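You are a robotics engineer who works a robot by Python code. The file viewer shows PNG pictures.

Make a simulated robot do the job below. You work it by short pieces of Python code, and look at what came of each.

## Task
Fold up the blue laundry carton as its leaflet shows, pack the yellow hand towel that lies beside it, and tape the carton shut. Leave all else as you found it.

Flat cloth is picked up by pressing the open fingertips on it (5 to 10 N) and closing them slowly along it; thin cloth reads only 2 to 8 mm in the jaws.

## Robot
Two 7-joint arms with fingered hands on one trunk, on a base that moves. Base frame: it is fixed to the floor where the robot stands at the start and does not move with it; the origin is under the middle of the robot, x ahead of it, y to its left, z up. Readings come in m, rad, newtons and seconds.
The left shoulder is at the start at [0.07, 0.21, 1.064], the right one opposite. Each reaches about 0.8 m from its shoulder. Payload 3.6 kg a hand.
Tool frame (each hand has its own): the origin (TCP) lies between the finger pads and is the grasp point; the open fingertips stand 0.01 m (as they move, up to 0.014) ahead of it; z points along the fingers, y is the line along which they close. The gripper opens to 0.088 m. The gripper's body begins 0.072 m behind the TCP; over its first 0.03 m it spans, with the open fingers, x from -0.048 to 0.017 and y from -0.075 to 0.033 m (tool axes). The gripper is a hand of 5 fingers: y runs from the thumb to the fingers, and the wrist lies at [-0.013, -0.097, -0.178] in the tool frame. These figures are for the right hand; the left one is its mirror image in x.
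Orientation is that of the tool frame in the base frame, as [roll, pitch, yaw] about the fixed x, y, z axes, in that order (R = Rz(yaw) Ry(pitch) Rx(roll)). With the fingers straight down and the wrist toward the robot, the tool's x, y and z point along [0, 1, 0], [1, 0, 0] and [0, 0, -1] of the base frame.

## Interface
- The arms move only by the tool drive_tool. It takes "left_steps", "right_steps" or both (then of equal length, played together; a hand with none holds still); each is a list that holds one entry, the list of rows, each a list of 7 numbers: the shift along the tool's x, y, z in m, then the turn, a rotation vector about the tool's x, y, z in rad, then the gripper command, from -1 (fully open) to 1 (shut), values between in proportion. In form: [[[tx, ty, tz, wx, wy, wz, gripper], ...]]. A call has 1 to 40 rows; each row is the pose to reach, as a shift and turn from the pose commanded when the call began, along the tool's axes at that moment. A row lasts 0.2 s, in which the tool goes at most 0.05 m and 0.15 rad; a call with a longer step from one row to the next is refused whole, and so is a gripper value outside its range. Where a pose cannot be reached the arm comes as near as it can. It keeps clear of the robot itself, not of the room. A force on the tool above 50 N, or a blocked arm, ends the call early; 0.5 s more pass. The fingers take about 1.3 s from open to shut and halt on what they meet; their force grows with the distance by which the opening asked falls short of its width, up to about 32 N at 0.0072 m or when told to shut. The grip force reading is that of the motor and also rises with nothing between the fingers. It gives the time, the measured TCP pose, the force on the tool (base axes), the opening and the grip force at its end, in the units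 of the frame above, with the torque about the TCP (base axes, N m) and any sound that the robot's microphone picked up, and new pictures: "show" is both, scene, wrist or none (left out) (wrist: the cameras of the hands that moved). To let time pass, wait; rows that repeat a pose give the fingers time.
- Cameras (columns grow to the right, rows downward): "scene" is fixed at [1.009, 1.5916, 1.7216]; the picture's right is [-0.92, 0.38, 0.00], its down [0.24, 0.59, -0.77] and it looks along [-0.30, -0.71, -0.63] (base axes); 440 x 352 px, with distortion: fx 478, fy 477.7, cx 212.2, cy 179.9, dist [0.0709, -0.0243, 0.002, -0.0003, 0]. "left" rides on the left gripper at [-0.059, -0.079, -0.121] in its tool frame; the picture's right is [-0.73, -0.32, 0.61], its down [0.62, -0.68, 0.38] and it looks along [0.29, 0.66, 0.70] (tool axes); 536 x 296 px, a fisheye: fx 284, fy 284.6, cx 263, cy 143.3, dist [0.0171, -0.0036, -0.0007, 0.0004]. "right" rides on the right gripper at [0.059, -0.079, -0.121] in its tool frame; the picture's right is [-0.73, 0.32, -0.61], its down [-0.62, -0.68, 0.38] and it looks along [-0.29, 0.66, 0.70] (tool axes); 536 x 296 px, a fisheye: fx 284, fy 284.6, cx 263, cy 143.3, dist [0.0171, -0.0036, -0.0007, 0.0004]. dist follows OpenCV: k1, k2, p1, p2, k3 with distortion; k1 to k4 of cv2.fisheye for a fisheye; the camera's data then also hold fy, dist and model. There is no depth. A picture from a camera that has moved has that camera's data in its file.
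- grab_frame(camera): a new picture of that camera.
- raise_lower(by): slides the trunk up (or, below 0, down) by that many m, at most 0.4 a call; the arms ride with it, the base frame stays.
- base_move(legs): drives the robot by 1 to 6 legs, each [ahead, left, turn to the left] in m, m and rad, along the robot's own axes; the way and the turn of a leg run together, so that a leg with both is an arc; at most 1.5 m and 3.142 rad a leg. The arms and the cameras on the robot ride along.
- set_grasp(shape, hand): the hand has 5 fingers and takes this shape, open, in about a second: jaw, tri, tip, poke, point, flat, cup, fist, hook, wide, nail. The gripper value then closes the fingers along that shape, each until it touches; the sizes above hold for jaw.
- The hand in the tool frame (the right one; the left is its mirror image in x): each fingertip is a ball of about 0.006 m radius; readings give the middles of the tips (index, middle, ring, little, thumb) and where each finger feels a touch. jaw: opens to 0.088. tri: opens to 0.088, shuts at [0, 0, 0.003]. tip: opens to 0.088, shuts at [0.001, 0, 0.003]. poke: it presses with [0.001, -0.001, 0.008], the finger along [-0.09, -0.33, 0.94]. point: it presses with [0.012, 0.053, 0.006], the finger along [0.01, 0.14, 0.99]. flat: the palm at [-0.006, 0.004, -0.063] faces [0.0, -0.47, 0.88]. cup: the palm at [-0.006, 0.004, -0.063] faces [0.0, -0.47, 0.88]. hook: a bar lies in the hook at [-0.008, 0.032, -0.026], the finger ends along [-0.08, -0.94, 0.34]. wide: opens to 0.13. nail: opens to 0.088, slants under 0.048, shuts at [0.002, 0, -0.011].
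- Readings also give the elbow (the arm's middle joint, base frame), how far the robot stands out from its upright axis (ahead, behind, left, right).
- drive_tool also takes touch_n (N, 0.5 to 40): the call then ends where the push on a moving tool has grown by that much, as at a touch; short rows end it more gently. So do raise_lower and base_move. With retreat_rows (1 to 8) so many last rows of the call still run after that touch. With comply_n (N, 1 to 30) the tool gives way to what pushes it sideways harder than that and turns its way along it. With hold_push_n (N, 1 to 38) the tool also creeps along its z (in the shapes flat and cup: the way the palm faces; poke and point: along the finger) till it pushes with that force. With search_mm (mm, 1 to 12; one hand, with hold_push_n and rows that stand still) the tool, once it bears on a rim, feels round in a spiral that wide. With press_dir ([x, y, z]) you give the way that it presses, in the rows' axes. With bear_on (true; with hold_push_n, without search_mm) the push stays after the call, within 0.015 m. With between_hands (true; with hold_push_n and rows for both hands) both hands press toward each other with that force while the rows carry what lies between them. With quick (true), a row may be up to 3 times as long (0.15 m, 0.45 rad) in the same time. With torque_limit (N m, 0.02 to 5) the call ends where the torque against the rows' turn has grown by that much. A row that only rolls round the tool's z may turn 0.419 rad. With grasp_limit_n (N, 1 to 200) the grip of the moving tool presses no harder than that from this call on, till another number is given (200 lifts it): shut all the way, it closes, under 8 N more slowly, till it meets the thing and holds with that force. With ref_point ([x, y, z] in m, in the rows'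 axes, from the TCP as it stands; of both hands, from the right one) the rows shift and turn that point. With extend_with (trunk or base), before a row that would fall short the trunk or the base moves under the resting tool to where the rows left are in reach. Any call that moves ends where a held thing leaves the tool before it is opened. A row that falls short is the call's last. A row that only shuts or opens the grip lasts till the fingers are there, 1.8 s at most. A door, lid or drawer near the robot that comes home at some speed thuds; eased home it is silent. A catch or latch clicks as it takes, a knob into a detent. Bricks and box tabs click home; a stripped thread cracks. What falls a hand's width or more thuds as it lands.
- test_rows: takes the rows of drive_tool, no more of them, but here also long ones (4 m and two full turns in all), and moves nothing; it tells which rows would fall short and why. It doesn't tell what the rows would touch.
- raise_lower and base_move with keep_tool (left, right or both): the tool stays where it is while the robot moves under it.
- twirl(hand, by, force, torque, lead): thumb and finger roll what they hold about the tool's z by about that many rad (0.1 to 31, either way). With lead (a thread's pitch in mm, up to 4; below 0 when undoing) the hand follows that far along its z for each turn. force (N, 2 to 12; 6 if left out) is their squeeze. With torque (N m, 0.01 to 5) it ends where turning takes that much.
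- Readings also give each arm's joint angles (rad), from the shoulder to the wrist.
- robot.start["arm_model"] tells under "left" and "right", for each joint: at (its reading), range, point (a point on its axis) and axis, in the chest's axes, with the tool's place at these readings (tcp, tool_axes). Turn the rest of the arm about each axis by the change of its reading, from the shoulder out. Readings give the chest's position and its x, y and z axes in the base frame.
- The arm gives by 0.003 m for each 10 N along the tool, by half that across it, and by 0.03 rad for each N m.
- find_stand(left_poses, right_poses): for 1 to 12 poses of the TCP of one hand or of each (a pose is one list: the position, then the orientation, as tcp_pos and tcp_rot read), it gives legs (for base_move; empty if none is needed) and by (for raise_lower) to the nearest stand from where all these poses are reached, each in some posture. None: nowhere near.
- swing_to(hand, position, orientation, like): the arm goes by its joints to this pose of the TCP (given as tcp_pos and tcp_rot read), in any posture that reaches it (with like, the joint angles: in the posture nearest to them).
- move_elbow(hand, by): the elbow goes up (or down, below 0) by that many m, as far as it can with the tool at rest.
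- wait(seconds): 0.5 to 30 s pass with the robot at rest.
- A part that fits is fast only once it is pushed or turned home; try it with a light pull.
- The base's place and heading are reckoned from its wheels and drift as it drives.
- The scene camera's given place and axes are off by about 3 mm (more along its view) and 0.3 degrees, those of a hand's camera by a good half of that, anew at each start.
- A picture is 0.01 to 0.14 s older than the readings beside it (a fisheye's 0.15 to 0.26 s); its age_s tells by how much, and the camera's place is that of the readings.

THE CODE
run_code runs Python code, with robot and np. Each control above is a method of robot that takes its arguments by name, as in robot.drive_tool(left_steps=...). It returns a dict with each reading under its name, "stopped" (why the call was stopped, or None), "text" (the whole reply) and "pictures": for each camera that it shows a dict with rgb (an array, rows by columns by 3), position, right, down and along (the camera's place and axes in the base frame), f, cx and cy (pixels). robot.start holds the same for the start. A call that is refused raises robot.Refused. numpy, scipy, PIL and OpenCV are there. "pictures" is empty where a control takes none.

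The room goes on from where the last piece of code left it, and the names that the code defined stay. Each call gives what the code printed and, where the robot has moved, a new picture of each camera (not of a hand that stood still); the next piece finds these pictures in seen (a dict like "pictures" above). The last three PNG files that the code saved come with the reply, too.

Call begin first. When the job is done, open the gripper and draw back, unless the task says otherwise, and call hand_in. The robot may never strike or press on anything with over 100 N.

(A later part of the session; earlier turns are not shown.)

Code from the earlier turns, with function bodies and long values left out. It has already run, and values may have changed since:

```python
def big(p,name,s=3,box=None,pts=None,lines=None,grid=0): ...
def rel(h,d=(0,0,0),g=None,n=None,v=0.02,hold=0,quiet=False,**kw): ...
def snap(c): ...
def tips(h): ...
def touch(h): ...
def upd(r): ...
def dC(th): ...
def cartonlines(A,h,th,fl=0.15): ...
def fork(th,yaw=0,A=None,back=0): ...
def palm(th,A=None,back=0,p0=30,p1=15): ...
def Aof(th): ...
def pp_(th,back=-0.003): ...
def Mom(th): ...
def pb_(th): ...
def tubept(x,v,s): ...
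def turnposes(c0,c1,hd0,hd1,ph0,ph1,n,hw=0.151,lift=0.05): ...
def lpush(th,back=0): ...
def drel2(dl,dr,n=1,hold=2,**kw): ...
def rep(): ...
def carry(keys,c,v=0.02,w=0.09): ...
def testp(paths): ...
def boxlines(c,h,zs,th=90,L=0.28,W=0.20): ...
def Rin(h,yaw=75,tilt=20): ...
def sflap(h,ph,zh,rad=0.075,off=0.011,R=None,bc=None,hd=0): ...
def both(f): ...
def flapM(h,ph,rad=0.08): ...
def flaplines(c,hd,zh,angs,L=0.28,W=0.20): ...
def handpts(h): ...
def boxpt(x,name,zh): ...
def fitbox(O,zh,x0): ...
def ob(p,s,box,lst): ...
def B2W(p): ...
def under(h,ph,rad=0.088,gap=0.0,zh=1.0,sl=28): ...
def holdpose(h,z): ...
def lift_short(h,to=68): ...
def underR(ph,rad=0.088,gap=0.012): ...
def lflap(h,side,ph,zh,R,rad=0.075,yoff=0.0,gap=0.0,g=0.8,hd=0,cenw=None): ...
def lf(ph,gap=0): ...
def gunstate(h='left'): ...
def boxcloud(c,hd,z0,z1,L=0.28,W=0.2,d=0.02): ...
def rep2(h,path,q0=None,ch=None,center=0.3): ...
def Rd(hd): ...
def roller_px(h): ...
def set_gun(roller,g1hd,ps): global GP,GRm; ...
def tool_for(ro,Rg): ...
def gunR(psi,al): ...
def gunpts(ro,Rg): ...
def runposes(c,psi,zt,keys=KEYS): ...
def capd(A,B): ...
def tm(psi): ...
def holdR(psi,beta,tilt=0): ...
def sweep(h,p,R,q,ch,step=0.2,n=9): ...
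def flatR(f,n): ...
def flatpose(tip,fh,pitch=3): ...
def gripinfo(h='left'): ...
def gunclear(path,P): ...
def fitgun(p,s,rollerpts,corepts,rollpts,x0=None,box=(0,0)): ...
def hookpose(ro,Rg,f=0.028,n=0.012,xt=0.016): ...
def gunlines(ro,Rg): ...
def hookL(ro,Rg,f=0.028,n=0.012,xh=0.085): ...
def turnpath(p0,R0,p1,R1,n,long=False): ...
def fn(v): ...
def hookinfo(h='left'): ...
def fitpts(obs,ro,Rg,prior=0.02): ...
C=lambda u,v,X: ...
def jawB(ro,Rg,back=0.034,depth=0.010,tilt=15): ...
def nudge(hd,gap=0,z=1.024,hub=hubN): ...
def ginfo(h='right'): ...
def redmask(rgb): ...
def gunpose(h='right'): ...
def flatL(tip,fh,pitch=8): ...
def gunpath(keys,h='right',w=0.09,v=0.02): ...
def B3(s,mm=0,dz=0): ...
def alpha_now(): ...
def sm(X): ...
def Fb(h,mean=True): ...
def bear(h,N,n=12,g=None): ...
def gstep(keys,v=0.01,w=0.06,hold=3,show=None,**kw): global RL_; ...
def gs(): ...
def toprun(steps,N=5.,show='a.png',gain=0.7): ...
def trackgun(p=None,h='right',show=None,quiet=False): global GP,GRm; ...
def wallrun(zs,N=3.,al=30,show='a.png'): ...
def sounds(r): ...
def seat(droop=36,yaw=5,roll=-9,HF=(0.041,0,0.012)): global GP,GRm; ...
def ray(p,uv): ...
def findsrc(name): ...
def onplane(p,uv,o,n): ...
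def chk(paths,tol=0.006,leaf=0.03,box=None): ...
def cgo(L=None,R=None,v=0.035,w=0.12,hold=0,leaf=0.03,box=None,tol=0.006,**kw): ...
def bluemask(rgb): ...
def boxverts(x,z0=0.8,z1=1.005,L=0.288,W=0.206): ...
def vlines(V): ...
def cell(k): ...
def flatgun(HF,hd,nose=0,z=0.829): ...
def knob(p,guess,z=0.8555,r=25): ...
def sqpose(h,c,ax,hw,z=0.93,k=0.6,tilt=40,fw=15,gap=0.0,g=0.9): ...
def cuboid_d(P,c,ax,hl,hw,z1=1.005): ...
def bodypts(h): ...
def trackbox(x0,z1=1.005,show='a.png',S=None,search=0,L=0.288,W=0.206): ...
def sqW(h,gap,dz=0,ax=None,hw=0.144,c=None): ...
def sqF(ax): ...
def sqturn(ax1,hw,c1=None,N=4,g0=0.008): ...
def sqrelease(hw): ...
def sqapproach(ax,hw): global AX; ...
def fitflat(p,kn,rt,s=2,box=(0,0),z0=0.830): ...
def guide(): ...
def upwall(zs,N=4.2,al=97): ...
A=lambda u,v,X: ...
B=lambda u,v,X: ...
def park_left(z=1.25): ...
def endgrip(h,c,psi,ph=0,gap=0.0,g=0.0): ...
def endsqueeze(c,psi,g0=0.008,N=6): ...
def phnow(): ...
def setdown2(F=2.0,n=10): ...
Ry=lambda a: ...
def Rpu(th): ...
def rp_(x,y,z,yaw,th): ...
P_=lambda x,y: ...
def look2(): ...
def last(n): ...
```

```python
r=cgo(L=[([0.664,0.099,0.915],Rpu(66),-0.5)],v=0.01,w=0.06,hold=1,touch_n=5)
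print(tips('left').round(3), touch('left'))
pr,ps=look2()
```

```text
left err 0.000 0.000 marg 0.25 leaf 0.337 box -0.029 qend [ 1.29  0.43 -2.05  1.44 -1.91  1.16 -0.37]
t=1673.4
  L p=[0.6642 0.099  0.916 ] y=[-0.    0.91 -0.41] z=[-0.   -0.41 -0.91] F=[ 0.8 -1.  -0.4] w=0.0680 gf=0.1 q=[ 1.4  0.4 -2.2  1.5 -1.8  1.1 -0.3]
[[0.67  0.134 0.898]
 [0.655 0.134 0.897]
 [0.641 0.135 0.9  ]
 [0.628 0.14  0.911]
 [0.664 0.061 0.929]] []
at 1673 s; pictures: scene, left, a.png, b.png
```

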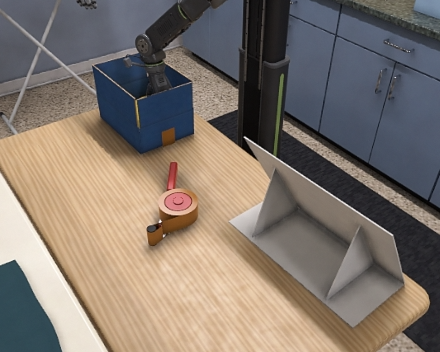

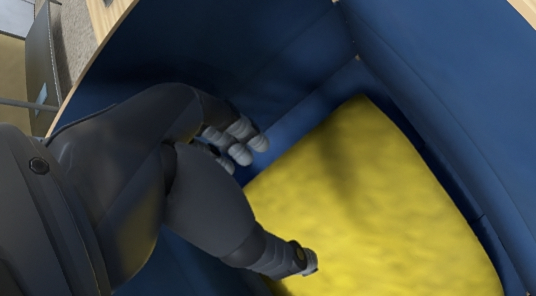

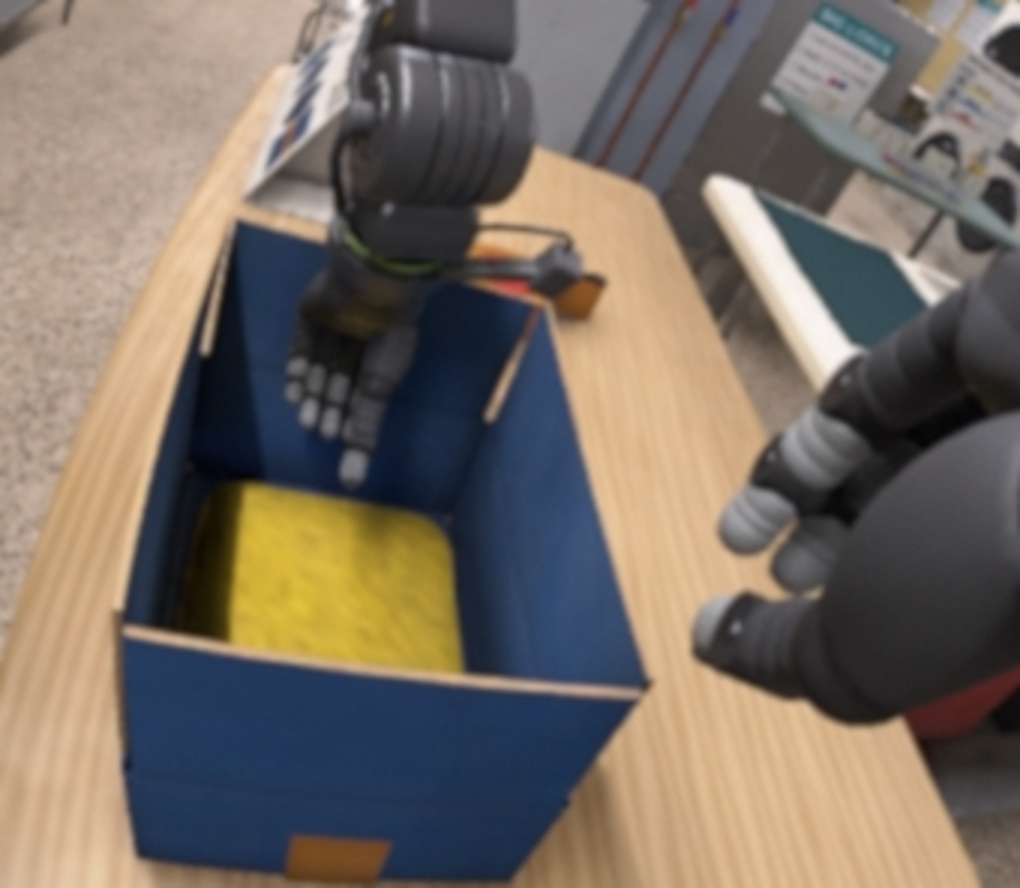

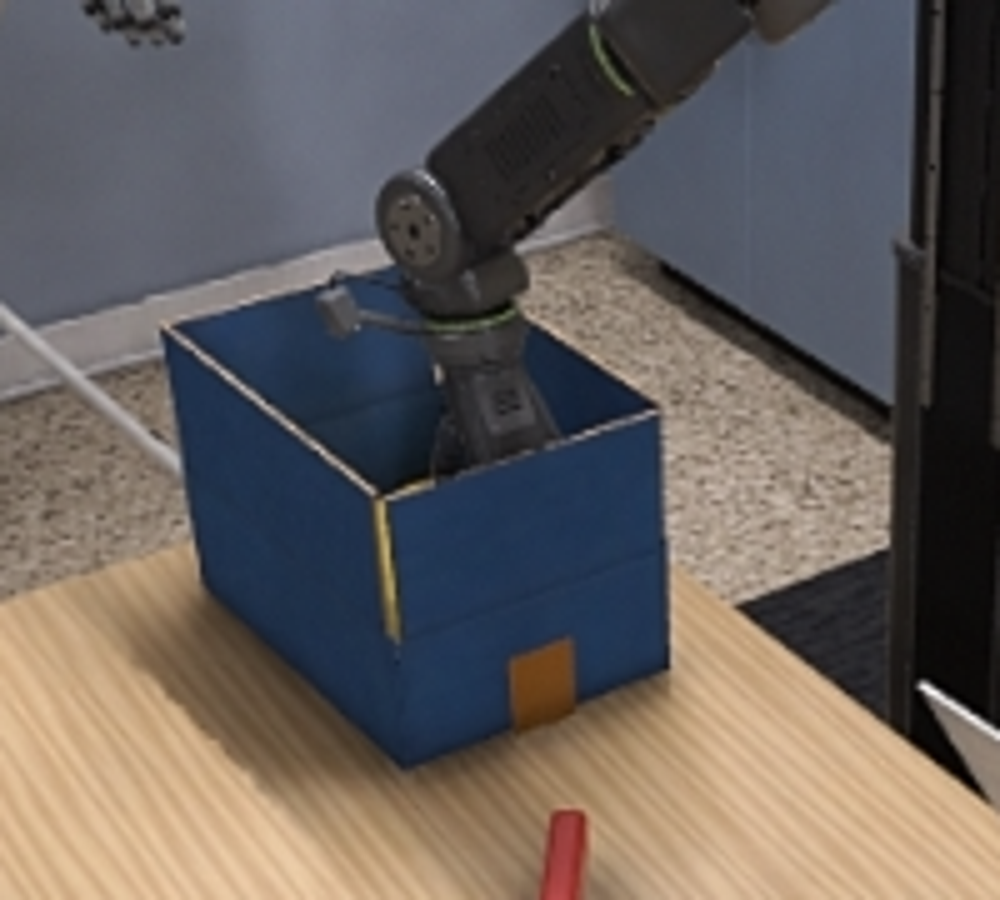

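```python
r=cgo(L=[([0.664,0.085,0.96],Rpu(62),0.0),([0.664,0.085,1.07],Rpu(58),0.8)],v=0.025,w=0.08,hold=1)
pl=snap('left'); big(pl,'a.png',2)
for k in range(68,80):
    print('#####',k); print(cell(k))
```

```text
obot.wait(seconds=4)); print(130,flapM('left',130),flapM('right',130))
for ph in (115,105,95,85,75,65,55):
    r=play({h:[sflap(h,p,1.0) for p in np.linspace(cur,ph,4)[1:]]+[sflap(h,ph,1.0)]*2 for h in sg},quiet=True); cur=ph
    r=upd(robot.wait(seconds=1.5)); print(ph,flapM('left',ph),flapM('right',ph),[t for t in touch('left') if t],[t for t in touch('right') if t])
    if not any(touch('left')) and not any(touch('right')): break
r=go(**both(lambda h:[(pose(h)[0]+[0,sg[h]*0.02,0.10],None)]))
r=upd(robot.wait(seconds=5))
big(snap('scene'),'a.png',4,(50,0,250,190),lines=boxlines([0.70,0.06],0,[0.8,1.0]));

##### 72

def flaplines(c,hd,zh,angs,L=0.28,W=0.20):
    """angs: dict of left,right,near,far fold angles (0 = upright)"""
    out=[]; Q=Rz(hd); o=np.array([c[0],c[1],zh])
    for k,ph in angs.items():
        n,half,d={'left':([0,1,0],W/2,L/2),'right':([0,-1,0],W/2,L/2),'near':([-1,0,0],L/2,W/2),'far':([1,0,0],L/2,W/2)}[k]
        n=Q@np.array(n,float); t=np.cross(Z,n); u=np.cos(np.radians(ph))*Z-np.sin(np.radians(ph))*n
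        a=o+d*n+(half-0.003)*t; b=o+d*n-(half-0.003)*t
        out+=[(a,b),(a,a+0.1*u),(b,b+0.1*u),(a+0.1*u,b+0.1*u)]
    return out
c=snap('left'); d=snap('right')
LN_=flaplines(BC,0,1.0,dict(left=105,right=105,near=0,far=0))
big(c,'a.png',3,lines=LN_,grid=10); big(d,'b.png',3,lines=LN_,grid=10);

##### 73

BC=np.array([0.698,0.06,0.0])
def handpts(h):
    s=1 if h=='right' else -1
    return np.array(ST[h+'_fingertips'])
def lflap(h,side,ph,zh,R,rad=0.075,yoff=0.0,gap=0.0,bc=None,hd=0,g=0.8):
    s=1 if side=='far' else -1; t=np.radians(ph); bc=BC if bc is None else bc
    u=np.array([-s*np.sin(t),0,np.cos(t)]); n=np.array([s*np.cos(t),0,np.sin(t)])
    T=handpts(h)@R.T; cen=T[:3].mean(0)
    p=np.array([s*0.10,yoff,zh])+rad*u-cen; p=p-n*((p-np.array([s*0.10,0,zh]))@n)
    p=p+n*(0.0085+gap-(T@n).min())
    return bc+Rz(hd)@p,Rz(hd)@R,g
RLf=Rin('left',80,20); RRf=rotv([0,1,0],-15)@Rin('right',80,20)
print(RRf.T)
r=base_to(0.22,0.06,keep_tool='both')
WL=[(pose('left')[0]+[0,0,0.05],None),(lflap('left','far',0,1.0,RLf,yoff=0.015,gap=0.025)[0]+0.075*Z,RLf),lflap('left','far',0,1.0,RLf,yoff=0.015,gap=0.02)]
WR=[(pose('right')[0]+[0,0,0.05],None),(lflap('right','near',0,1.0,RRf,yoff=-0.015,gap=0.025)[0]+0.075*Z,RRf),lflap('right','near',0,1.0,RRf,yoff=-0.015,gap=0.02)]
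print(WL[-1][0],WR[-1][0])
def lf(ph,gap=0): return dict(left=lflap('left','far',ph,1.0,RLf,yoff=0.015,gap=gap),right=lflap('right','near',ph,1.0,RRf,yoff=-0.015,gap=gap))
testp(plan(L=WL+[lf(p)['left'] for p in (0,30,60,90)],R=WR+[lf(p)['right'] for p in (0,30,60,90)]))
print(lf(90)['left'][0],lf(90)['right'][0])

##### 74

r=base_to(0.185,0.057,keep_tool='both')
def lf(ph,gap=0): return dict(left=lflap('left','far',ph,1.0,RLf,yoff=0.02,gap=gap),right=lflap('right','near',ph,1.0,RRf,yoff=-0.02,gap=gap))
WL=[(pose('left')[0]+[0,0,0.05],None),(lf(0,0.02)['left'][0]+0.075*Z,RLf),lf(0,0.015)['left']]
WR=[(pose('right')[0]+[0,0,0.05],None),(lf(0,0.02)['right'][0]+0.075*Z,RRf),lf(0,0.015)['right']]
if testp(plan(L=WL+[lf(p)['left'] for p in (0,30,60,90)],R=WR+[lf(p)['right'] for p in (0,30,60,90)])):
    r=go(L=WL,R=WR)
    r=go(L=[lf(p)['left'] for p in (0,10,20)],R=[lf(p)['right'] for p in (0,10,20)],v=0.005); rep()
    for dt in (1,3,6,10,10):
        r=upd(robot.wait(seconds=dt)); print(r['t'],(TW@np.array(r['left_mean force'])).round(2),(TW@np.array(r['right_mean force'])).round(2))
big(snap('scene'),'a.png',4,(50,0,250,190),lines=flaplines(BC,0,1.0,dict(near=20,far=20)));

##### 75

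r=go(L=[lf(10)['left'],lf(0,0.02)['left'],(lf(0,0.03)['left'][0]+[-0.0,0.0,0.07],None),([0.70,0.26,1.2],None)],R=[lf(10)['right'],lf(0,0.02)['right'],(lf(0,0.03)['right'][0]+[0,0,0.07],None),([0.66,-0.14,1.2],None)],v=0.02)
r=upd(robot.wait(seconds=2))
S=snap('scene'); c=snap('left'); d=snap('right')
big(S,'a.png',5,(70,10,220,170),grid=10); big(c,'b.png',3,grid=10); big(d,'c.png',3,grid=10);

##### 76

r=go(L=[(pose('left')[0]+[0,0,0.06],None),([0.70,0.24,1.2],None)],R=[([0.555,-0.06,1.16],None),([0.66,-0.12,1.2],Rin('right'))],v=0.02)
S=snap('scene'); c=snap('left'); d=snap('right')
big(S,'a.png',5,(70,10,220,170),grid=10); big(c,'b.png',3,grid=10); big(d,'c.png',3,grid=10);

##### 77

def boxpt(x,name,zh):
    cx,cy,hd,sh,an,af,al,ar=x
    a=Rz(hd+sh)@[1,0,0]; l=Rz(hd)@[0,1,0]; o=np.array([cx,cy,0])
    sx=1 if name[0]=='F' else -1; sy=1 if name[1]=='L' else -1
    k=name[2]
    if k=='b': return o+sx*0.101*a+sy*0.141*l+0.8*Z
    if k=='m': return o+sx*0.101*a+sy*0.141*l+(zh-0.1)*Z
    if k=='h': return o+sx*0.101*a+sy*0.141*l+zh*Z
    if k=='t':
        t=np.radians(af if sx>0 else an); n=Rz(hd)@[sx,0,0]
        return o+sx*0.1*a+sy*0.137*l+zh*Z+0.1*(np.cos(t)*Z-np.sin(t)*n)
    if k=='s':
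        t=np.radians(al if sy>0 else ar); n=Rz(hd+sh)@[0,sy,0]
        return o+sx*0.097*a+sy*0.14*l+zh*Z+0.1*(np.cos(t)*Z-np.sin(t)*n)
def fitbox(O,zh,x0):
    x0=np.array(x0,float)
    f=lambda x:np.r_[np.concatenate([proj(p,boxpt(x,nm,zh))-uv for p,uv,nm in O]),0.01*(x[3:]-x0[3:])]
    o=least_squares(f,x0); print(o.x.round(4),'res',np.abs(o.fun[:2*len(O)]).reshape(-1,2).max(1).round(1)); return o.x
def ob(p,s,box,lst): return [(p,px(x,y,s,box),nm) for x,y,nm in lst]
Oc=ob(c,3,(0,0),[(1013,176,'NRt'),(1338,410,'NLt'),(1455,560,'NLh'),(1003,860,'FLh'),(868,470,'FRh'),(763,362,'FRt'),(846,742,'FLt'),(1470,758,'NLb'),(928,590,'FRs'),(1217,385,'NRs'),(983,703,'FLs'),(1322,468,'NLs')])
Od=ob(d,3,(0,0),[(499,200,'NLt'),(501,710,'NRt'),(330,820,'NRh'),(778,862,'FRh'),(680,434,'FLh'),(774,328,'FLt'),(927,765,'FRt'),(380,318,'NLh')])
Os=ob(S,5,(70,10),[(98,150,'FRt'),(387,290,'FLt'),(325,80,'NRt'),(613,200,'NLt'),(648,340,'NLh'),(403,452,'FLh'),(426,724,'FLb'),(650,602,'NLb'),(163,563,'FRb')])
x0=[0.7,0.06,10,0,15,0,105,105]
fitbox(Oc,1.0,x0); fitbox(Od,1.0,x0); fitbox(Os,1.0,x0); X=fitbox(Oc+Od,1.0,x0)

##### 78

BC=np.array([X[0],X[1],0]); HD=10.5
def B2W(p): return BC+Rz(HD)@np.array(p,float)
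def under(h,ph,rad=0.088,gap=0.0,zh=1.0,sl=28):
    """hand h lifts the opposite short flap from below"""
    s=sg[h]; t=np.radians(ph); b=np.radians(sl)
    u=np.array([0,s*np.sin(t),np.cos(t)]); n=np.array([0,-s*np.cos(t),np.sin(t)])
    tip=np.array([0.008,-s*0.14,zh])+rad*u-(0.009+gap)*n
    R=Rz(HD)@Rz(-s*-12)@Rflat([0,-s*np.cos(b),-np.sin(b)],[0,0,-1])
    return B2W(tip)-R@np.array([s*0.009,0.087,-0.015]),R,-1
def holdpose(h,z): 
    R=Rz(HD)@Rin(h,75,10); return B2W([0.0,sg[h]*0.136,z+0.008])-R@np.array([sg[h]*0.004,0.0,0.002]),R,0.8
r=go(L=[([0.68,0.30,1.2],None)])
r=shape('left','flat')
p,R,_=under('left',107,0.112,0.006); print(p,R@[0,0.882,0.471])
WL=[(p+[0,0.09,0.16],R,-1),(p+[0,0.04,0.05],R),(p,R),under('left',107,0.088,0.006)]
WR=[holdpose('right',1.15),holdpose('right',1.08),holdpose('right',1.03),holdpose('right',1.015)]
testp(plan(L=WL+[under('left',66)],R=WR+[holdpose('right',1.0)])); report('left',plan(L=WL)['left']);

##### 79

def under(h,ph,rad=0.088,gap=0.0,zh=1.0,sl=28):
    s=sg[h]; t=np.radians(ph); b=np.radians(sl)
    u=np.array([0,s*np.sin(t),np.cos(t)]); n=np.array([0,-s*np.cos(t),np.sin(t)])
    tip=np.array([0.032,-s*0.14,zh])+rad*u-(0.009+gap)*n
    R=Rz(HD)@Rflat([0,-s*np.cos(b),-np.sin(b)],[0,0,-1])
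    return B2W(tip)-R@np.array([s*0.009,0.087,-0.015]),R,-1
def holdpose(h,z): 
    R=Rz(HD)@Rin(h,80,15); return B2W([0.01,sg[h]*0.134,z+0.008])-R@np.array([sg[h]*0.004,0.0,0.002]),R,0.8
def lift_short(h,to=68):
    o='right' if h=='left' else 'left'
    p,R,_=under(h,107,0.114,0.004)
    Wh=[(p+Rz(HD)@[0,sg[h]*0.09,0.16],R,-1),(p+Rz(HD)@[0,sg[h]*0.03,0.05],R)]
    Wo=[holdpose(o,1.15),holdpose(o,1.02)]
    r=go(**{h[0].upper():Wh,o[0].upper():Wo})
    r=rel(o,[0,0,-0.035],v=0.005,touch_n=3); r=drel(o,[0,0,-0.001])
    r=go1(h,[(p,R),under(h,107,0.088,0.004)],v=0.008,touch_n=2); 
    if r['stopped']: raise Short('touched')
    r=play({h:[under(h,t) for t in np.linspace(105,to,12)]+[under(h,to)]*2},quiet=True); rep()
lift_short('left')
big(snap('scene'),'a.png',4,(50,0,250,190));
at 1676 s; pictures: scene, left, a.png
```

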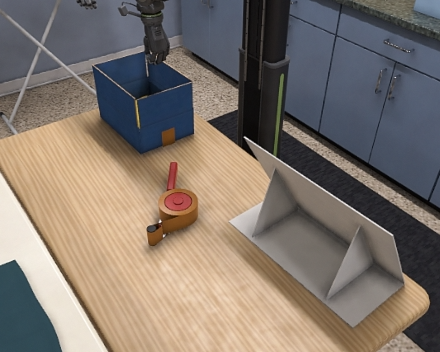

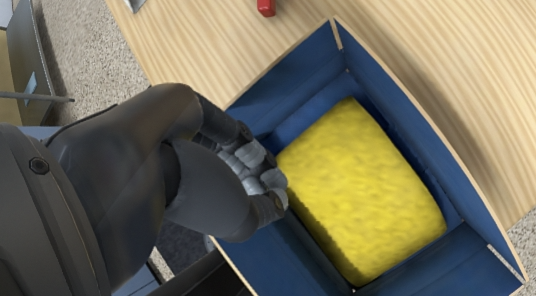

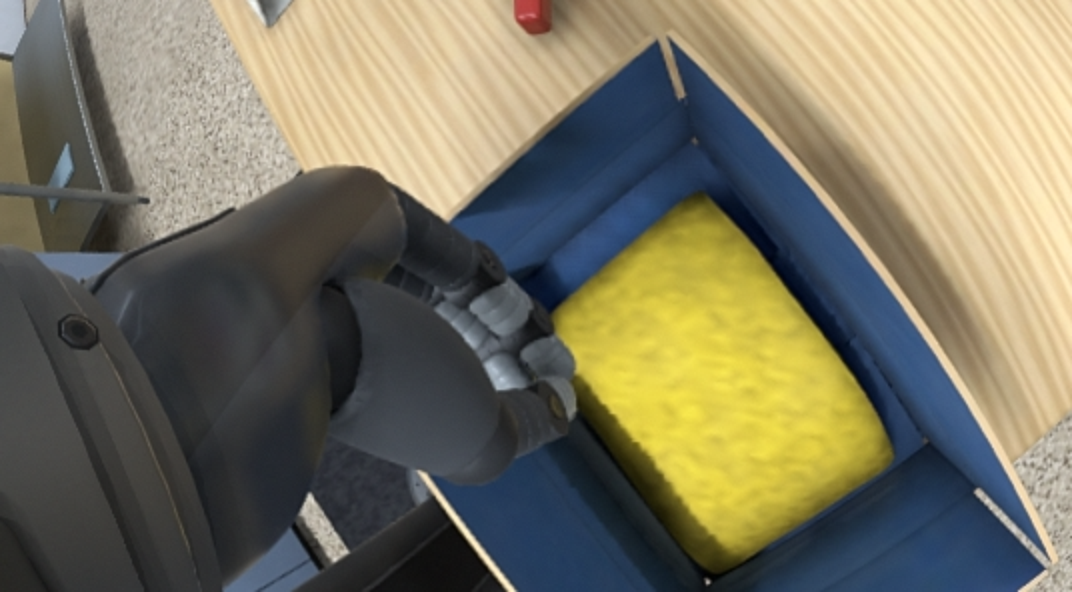

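```python
for n in ['B3','sm','Fb','bear','flatL','gunpose','gunR','gunpath','gunpts','gs','gstep','upwall','toprun','seat','trackgun','sounds','park_left','tm']:
    last(n)
```

```text
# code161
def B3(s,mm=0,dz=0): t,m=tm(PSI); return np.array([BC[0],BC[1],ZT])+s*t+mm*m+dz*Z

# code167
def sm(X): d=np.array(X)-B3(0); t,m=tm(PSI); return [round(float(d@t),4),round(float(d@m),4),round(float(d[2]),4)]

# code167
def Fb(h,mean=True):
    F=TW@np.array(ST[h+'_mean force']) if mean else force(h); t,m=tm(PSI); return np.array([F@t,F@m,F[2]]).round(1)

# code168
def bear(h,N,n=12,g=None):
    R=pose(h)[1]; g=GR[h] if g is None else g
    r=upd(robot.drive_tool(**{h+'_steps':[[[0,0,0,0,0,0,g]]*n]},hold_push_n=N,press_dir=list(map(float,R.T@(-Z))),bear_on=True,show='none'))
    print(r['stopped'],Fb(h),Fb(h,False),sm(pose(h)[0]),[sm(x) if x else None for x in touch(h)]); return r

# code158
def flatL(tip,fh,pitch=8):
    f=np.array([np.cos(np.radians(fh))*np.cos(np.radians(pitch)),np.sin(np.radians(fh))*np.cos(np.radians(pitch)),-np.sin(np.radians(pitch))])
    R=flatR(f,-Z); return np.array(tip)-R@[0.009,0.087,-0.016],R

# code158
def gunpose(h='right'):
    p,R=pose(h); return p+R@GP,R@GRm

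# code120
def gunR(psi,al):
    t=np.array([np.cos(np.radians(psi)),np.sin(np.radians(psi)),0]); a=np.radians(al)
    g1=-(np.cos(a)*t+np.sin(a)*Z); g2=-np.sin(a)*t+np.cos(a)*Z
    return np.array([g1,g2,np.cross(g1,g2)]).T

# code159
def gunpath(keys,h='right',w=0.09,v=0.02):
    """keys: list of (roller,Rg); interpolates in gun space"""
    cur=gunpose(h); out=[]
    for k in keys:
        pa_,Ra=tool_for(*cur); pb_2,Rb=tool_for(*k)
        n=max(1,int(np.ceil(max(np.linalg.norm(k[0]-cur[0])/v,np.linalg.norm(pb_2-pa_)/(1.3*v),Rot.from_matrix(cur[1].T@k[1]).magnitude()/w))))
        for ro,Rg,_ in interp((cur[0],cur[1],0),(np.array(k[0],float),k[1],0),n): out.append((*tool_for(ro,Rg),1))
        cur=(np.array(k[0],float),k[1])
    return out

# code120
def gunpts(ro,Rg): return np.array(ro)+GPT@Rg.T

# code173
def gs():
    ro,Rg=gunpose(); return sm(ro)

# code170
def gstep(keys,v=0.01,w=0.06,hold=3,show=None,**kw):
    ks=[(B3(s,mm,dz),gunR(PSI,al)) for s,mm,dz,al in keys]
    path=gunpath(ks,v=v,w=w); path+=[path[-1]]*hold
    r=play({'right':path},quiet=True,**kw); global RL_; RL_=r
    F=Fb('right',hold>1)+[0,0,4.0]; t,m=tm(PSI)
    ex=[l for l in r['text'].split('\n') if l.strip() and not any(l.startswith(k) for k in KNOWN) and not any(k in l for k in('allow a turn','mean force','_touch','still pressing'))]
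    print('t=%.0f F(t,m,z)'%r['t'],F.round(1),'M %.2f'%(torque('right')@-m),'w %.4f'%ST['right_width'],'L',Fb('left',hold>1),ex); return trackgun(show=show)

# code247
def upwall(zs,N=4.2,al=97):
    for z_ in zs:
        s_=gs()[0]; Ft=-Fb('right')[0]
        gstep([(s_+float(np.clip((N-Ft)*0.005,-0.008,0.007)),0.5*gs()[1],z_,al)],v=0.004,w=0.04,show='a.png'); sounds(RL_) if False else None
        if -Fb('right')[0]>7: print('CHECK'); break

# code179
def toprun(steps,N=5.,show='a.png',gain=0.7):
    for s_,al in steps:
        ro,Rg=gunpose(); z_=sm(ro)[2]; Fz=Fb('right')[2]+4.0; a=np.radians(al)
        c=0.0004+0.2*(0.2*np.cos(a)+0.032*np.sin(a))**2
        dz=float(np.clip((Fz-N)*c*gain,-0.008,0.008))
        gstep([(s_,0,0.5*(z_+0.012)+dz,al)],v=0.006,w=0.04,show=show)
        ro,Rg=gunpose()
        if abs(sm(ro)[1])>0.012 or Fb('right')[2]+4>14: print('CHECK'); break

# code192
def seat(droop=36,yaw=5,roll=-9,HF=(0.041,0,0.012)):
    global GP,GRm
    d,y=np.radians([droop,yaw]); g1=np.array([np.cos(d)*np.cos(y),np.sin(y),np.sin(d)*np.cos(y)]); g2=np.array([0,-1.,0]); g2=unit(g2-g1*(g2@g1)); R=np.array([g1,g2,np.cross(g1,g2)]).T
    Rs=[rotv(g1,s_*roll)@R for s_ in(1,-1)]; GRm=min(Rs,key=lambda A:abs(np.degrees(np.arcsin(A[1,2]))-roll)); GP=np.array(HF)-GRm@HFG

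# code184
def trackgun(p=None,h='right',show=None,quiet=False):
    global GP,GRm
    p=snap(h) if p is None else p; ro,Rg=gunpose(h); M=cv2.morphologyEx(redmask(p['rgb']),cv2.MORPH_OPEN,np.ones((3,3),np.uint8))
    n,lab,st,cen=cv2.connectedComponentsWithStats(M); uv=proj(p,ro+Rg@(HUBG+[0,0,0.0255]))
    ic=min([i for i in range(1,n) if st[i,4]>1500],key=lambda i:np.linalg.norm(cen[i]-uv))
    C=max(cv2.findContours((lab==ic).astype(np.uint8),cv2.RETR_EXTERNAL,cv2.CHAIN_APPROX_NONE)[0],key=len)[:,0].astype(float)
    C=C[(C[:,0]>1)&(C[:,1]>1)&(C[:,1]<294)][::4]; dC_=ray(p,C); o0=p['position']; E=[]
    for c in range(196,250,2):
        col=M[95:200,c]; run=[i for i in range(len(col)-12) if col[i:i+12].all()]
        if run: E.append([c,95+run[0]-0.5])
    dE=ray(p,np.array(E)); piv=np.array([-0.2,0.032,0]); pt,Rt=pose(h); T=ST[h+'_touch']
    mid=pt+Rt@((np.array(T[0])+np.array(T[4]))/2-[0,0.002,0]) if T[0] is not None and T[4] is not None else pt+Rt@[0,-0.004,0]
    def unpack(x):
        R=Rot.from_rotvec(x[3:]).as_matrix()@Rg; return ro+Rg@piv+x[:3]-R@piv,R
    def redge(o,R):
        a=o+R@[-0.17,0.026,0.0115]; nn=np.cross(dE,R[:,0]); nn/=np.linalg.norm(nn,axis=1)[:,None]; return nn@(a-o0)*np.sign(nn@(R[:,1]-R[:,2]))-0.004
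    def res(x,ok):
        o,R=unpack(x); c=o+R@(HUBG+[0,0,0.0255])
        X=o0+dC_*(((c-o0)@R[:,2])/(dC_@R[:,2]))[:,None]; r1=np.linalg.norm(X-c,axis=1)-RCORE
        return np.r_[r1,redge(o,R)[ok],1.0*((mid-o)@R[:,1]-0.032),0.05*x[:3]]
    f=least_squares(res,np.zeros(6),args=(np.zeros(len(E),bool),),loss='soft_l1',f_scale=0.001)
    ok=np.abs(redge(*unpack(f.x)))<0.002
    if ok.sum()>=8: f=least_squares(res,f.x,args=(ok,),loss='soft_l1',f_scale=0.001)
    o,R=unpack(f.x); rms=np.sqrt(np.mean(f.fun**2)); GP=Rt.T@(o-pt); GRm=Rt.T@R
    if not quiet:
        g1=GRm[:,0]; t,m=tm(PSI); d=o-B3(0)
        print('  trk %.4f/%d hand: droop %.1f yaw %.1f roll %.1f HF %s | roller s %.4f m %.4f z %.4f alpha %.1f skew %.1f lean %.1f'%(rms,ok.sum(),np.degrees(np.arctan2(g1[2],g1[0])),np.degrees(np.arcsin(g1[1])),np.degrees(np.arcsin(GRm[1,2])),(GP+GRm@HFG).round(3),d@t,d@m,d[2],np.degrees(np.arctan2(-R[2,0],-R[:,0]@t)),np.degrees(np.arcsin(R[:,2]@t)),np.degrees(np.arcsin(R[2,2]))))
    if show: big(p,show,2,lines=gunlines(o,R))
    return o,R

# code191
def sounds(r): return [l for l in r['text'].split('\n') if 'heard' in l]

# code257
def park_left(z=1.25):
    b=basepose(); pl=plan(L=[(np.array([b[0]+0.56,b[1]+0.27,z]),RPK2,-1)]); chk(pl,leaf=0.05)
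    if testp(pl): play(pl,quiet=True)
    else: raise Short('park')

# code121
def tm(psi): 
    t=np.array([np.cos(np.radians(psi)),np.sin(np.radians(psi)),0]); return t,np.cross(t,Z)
at 1676 s; pictures: none, as the robot has not moved
```

```python
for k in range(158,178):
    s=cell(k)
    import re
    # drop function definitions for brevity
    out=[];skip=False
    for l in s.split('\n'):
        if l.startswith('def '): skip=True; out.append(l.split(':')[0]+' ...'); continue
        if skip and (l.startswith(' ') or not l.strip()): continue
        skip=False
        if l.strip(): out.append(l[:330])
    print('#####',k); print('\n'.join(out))
```

```text
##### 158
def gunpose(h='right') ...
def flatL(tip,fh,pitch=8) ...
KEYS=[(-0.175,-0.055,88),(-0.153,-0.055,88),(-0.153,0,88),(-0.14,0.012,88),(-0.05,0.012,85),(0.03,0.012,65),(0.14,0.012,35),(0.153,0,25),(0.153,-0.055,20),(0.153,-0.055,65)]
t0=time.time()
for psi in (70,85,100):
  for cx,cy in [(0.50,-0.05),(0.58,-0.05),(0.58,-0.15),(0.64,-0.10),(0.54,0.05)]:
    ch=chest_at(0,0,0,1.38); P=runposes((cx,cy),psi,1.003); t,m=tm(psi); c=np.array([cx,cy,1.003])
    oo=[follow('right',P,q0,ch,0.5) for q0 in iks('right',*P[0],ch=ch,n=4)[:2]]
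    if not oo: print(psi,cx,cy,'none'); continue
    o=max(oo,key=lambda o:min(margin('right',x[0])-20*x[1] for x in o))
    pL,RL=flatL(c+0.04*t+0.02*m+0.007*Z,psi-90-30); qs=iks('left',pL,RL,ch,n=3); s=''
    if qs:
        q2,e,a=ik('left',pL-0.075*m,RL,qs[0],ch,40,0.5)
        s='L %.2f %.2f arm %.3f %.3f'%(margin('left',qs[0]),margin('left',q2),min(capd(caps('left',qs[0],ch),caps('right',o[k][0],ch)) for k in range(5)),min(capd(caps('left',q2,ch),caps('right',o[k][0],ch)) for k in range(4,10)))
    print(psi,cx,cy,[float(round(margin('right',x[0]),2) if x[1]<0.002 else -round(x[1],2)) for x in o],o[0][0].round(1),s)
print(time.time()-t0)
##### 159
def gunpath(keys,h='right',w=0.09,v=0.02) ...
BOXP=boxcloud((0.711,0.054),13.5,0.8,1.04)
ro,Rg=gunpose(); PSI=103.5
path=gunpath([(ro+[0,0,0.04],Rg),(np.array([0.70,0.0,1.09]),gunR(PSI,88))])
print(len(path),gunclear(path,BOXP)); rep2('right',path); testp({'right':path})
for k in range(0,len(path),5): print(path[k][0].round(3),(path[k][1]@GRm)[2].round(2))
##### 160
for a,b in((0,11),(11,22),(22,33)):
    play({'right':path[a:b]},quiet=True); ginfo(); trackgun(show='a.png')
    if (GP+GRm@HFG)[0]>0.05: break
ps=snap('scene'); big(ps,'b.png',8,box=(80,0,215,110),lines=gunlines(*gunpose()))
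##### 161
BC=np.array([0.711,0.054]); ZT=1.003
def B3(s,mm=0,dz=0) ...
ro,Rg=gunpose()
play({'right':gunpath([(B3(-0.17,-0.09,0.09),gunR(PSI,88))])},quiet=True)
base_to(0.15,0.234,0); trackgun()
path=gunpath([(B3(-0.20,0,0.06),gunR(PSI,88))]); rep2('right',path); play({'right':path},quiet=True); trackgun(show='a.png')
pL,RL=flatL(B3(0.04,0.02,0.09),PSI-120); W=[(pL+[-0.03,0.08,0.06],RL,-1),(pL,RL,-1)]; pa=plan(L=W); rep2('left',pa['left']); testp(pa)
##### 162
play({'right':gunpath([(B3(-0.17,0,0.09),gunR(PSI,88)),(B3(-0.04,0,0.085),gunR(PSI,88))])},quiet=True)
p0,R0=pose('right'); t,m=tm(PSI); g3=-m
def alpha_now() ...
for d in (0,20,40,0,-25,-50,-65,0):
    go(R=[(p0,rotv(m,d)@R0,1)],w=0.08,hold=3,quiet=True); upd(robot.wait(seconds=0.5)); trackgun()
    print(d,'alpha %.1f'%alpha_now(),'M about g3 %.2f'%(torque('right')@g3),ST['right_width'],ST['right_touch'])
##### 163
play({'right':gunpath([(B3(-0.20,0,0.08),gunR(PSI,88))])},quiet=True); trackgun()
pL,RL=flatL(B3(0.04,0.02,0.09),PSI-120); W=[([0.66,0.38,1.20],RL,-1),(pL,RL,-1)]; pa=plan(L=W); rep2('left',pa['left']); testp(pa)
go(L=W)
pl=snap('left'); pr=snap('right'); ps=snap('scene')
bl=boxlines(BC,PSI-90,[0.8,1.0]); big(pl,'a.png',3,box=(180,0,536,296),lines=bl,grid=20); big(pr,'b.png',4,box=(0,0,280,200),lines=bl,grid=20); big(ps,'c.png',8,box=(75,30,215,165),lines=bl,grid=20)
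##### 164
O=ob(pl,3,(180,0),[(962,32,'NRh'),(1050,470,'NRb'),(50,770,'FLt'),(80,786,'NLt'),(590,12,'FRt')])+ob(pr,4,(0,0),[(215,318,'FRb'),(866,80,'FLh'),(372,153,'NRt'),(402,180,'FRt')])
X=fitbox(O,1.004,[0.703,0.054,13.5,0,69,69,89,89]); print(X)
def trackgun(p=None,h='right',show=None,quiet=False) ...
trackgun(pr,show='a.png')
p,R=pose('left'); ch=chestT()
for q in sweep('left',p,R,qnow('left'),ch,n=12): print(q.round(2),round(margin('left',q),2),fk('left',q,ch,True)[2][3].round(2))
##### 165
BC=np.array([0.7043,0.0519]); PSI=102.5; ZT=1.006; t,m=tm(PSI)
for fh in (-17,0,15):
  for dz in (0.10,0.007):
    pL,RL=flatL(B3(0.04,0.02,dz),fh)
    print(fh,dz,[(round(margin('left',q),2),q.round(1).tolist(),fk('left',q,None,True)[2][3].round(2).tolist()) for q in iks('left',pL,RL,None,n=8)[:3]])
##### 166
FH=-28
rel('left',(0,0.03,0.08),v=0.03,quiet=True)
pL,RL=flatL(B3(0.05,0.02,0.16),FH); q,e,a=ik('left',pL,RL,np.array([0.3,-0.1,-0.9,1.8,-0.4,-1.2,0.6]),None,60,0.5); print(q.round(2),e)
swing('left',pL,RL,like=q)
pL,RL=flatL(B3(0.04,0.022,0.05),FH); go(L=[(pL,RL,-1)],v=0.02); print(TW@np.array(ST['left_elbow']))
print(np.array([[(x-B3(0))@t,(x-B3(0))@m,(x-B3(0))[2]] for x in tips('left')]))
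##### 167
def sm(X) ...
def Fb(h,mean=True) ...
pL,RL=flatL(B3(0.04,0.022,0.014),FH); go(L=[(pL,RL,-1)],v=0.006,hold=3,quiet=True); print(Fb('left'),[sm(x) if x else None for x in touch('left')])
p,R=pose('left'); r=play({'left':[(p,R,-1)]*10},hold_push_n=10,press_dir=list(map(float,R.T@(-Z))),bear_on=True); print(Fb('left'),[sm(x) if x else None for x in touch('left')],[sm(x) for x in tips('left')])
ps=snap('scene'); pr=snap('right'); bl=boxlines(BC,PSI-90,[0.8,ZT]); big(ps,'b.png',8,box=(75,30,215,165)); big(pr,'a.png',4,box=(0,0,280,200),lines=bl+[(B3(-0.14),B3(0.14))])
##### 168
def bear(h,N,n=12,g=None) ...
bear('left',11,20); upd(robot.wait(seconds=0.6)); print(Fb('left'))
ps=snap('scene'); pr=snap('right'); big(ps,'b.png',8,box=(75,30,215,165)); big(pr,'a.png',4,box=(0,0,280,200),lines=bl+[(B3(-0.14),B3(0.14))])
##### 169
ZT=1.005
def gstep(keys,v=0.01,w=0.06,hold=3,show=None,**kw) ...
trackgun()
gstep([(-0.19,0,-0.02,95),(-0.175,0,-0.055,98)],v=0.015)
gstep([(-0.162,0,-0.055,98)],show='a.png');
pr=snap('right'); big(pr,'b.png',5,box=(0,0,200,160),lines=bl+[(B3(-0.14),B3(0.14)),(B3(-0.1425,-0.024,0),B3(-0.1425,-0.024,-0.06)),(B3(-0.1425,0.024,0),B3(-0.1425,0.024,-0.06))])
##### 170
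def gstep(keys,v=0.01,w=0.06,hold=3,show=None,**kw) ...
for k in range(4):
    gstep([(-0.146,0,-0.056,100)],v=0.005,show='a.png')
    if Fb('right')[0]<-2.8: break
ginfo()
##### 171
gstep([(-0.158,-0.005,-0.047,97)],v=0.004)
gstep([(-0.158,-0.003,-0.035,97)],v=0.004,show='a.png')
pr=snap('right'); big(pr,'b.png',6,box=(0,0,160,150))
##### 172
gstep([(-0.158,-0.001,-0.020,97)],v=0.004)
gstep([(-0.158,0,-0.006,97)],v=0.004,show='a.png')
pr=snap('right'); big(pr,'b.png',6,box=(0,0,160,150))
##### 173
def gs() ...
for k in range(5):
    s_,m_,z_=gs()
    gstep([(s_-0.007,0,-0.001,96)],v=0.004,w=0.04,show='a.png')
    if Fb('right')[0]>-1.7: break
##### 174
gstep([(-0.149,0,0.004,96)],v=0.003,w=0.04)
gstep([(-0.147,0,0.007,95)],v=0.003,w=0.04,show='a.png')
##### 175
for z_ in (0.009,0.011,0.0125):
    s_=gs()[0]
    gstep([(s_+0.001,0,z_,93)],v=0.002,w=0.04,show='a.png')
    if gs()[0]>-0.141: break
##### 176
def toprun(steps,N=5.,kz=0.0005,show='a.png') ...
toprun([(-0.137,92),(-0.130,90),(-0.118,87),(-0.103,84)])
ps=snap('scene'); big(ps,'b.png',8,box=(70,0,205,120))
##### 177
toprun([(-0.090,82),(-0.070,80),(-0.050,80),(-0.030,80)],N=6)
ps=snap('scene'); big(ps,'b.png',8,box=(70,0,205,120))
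at 1676 s; pictures: none, as the robot has not moved
```

```python
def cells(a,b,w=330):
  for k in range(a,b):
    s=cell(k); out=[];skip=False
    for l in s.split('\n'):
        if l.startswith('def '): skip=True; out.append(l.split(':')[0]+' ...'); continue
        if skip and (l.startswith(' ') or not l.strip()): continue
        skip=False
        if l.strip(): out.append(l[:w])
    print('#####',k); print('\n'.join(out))
cells(178,202)
```

```text
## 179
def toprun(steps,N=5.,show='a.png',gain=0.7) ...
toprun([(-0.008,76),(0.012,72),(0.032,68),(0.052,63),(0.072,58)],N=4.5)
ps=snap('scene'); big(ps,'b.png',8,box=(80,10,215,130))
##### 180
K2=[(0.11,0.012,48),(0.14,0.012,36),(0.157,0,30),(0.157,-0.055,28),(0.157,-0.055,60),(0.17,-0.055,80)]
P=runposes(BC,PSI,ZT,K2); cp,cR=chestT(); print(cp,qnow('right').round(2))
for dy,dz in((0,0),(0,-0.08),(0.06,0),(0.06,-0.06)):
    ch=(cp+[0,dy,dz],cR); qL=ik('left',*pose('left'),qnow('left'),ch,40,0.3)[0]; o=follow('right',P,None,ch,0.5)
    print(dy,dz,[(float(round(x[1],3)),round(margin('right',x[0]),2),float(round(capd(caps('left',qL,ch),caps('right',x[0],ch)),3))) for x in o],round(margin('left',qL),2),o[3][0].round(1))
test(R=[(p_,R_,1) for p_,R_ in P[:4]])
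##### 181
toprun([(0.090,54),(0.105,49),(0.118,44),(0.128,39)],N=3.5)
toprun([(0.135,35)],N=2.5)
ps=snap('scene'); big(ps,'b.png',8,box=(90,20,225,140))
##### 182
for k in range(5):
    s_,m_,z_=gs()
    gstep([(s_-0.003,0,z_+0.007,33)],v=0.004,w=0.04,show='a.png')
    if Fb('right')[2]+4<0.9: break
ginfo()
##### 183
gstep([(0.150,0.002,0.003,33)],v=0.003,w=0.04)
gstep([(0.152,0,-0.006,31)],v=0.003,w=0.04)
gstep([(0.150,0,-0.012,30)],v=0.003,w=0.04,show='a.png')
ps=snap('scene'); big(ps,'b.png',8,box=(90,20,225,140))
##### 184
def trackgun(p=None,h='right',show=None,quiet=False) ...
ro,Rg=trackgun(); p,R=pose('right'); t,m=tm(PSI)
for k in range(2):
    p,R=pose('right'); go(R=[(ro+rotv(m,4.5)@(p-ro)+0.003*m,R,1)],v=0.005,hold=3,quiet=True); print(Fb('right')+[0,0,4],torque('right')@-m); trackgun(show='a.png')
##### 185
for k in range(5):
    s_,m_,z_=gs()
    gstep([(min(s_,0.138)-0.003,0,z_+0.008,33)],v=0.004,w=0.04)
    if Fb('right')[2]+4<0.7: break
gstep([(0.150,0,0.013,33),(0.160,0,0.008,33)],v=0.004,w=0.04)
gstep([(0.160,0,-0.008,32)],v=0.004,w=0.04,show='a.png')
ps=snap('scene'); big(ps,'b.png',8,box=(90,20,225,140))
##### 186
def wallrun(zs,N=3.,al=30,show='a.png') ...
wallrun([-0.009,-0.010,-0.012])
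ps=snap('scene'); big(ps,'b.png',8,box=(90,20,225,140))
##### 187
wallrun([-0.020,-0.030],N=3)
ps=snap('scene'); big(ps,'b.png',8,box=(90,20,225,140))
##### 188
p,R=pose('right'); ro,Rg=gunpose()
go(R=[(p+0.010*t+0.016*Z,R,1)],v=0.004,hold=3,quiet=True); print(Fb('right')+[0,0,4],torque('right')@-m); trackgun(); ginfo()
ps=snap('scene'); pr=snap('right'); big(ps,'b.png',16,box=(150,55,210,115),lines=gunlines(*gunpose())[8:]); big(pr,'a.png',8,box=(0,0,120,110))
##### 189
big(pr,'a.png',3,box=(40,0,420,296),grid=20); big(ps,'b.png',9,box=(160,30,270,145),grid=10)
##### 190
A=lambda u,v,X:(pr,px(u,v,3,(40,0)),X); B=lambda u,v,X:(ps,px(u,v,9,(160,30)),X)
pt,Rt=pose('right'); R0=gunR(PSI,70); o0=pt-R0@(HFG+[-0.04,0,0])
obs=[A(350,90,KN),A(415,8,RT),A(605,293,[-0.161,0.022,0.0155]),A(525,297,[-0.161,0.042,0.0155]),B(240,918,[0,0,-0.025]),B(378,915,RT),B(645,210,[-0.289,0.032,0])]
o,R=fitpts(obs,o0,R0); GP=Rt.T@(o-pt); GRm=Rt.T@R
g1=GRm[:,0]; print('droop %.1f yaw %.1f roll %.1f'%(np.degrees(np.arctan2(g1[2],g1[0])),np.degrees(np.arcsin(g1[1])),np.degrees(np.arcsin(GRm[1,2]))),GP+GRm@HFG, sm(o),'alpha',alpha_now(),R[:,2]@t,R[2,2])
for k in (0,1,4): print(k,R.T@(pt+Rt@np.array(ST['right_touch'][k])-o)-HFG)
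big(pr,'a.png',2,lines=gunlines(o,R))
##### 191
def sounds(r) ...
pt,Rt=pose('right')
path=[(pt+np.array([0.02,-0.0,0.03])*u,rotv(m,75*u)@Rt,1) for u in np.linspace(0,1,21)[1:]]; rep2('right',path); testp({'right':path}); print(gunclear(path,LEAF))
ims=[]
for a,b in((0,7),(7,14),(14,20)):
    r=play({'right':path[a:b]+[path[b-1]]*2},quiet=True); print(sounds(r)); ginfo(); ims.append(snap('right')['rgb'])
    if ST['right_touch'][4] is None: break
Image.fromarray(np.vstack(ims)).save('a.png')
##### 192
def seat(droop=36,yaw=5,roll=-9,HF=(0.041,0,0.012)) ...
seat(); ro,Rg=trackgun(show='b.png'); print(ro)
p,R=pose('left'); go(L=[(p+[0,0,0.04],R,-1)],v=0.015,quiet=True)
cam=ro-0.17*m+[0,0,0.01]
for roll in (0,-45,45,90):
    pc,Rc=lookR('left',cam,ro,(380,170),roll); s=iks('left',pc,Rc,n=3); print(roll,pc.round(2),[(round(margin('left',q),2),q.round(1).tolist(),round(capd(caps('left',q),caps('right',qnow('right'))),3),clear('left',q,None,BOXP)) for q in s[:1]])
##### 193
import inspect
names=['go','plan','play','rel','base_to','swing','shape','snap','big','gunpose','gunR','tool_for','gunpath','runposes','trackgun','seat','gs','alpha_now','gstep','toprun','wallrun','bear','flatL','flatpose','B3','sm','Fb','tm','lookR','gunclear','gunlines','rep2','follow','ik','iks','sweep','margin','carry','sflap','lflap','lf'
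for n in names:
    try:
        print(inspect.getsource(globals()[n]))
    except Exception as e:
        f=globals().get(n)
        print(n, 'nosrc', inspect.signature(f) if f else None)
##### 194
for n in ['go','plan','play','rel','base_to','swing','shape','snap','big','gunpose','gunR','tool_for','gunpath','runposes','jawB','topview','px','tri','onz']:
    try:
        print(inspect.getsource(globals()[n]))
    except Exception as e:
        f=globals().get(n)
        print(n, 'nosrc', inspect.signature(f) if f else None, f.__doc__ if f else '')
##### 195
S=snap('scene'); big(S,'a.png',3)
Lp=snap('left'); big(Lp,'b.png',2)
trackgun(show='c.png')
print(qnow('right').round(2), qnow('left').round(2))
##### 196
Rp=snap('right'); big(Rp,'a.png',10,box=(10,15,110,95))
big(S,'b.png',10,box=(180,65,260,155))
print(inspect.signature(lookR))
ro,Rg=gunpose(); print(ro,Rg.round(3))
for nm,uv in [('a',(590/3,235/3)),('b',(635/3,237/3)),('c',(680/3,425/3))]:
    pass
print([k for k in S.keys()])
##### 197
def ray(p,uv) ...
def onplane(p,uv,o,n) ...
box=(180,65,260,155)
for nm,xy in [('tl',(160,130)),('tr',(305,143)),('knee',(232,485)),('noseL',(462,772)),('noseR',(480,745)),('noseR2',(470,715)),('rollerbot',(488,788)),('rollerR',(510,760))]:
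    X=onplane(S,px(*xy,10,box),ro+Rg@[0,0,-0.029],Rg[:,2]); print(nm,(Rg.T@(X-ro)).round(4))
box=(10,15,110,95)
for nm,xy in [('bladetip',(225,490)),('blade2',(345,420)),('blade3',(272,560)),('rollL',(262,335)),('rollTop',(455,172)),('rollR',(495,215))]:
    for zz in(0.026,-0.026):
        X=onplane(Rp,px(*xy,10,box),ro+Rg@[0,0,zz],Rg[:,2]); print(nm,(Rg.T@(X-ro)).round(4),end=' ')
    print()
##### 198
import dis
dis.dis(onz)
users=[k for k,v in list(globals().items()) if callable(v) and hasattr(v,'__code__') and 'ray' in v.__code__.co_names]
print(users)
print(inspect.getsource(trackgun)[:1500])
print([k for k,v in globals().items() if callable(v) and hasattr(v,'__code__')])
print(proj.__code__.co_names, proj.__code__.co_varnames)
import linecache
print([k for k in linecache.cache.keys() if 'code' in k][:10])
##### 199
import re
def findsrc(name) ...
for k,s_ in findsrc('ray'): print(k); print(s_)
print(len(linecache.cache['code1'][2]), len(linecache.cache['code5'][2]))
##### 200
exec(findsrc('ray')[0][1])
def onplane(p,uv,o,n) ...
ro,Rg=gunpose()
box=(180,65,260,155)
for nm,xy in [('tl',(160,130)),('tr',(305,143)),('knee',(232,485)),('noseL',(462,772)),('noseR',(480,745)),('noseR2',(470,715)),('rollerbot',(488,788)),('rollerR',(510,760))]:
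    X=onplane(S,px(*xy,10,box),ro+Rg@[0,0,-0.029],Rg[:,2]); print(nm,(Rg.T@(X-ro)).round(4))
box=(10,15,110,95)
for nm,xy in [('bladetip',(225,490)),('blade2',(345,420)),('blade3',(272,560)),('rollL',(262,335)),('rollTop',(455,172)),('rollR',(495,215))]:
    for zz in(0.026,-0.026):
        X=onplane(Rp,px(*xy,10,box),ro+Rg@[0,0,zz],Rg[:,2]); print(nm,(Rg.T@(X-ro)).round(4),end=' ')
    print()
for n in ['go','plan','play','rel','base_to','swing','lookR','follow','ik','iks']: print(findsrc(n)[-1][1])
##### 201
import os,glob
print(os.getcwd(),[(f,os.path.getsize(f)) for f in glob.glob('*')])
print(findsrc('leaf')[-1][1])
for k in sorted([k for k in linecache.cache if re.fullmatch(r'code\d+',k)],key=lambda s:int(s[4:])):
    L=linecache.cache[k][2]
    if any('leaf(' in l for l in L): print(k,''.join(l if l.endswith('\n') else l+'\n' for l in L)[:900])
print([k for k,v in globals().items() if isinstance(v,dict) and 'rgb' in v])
at 1676 s; pictures: none, as the robot has not moved
```

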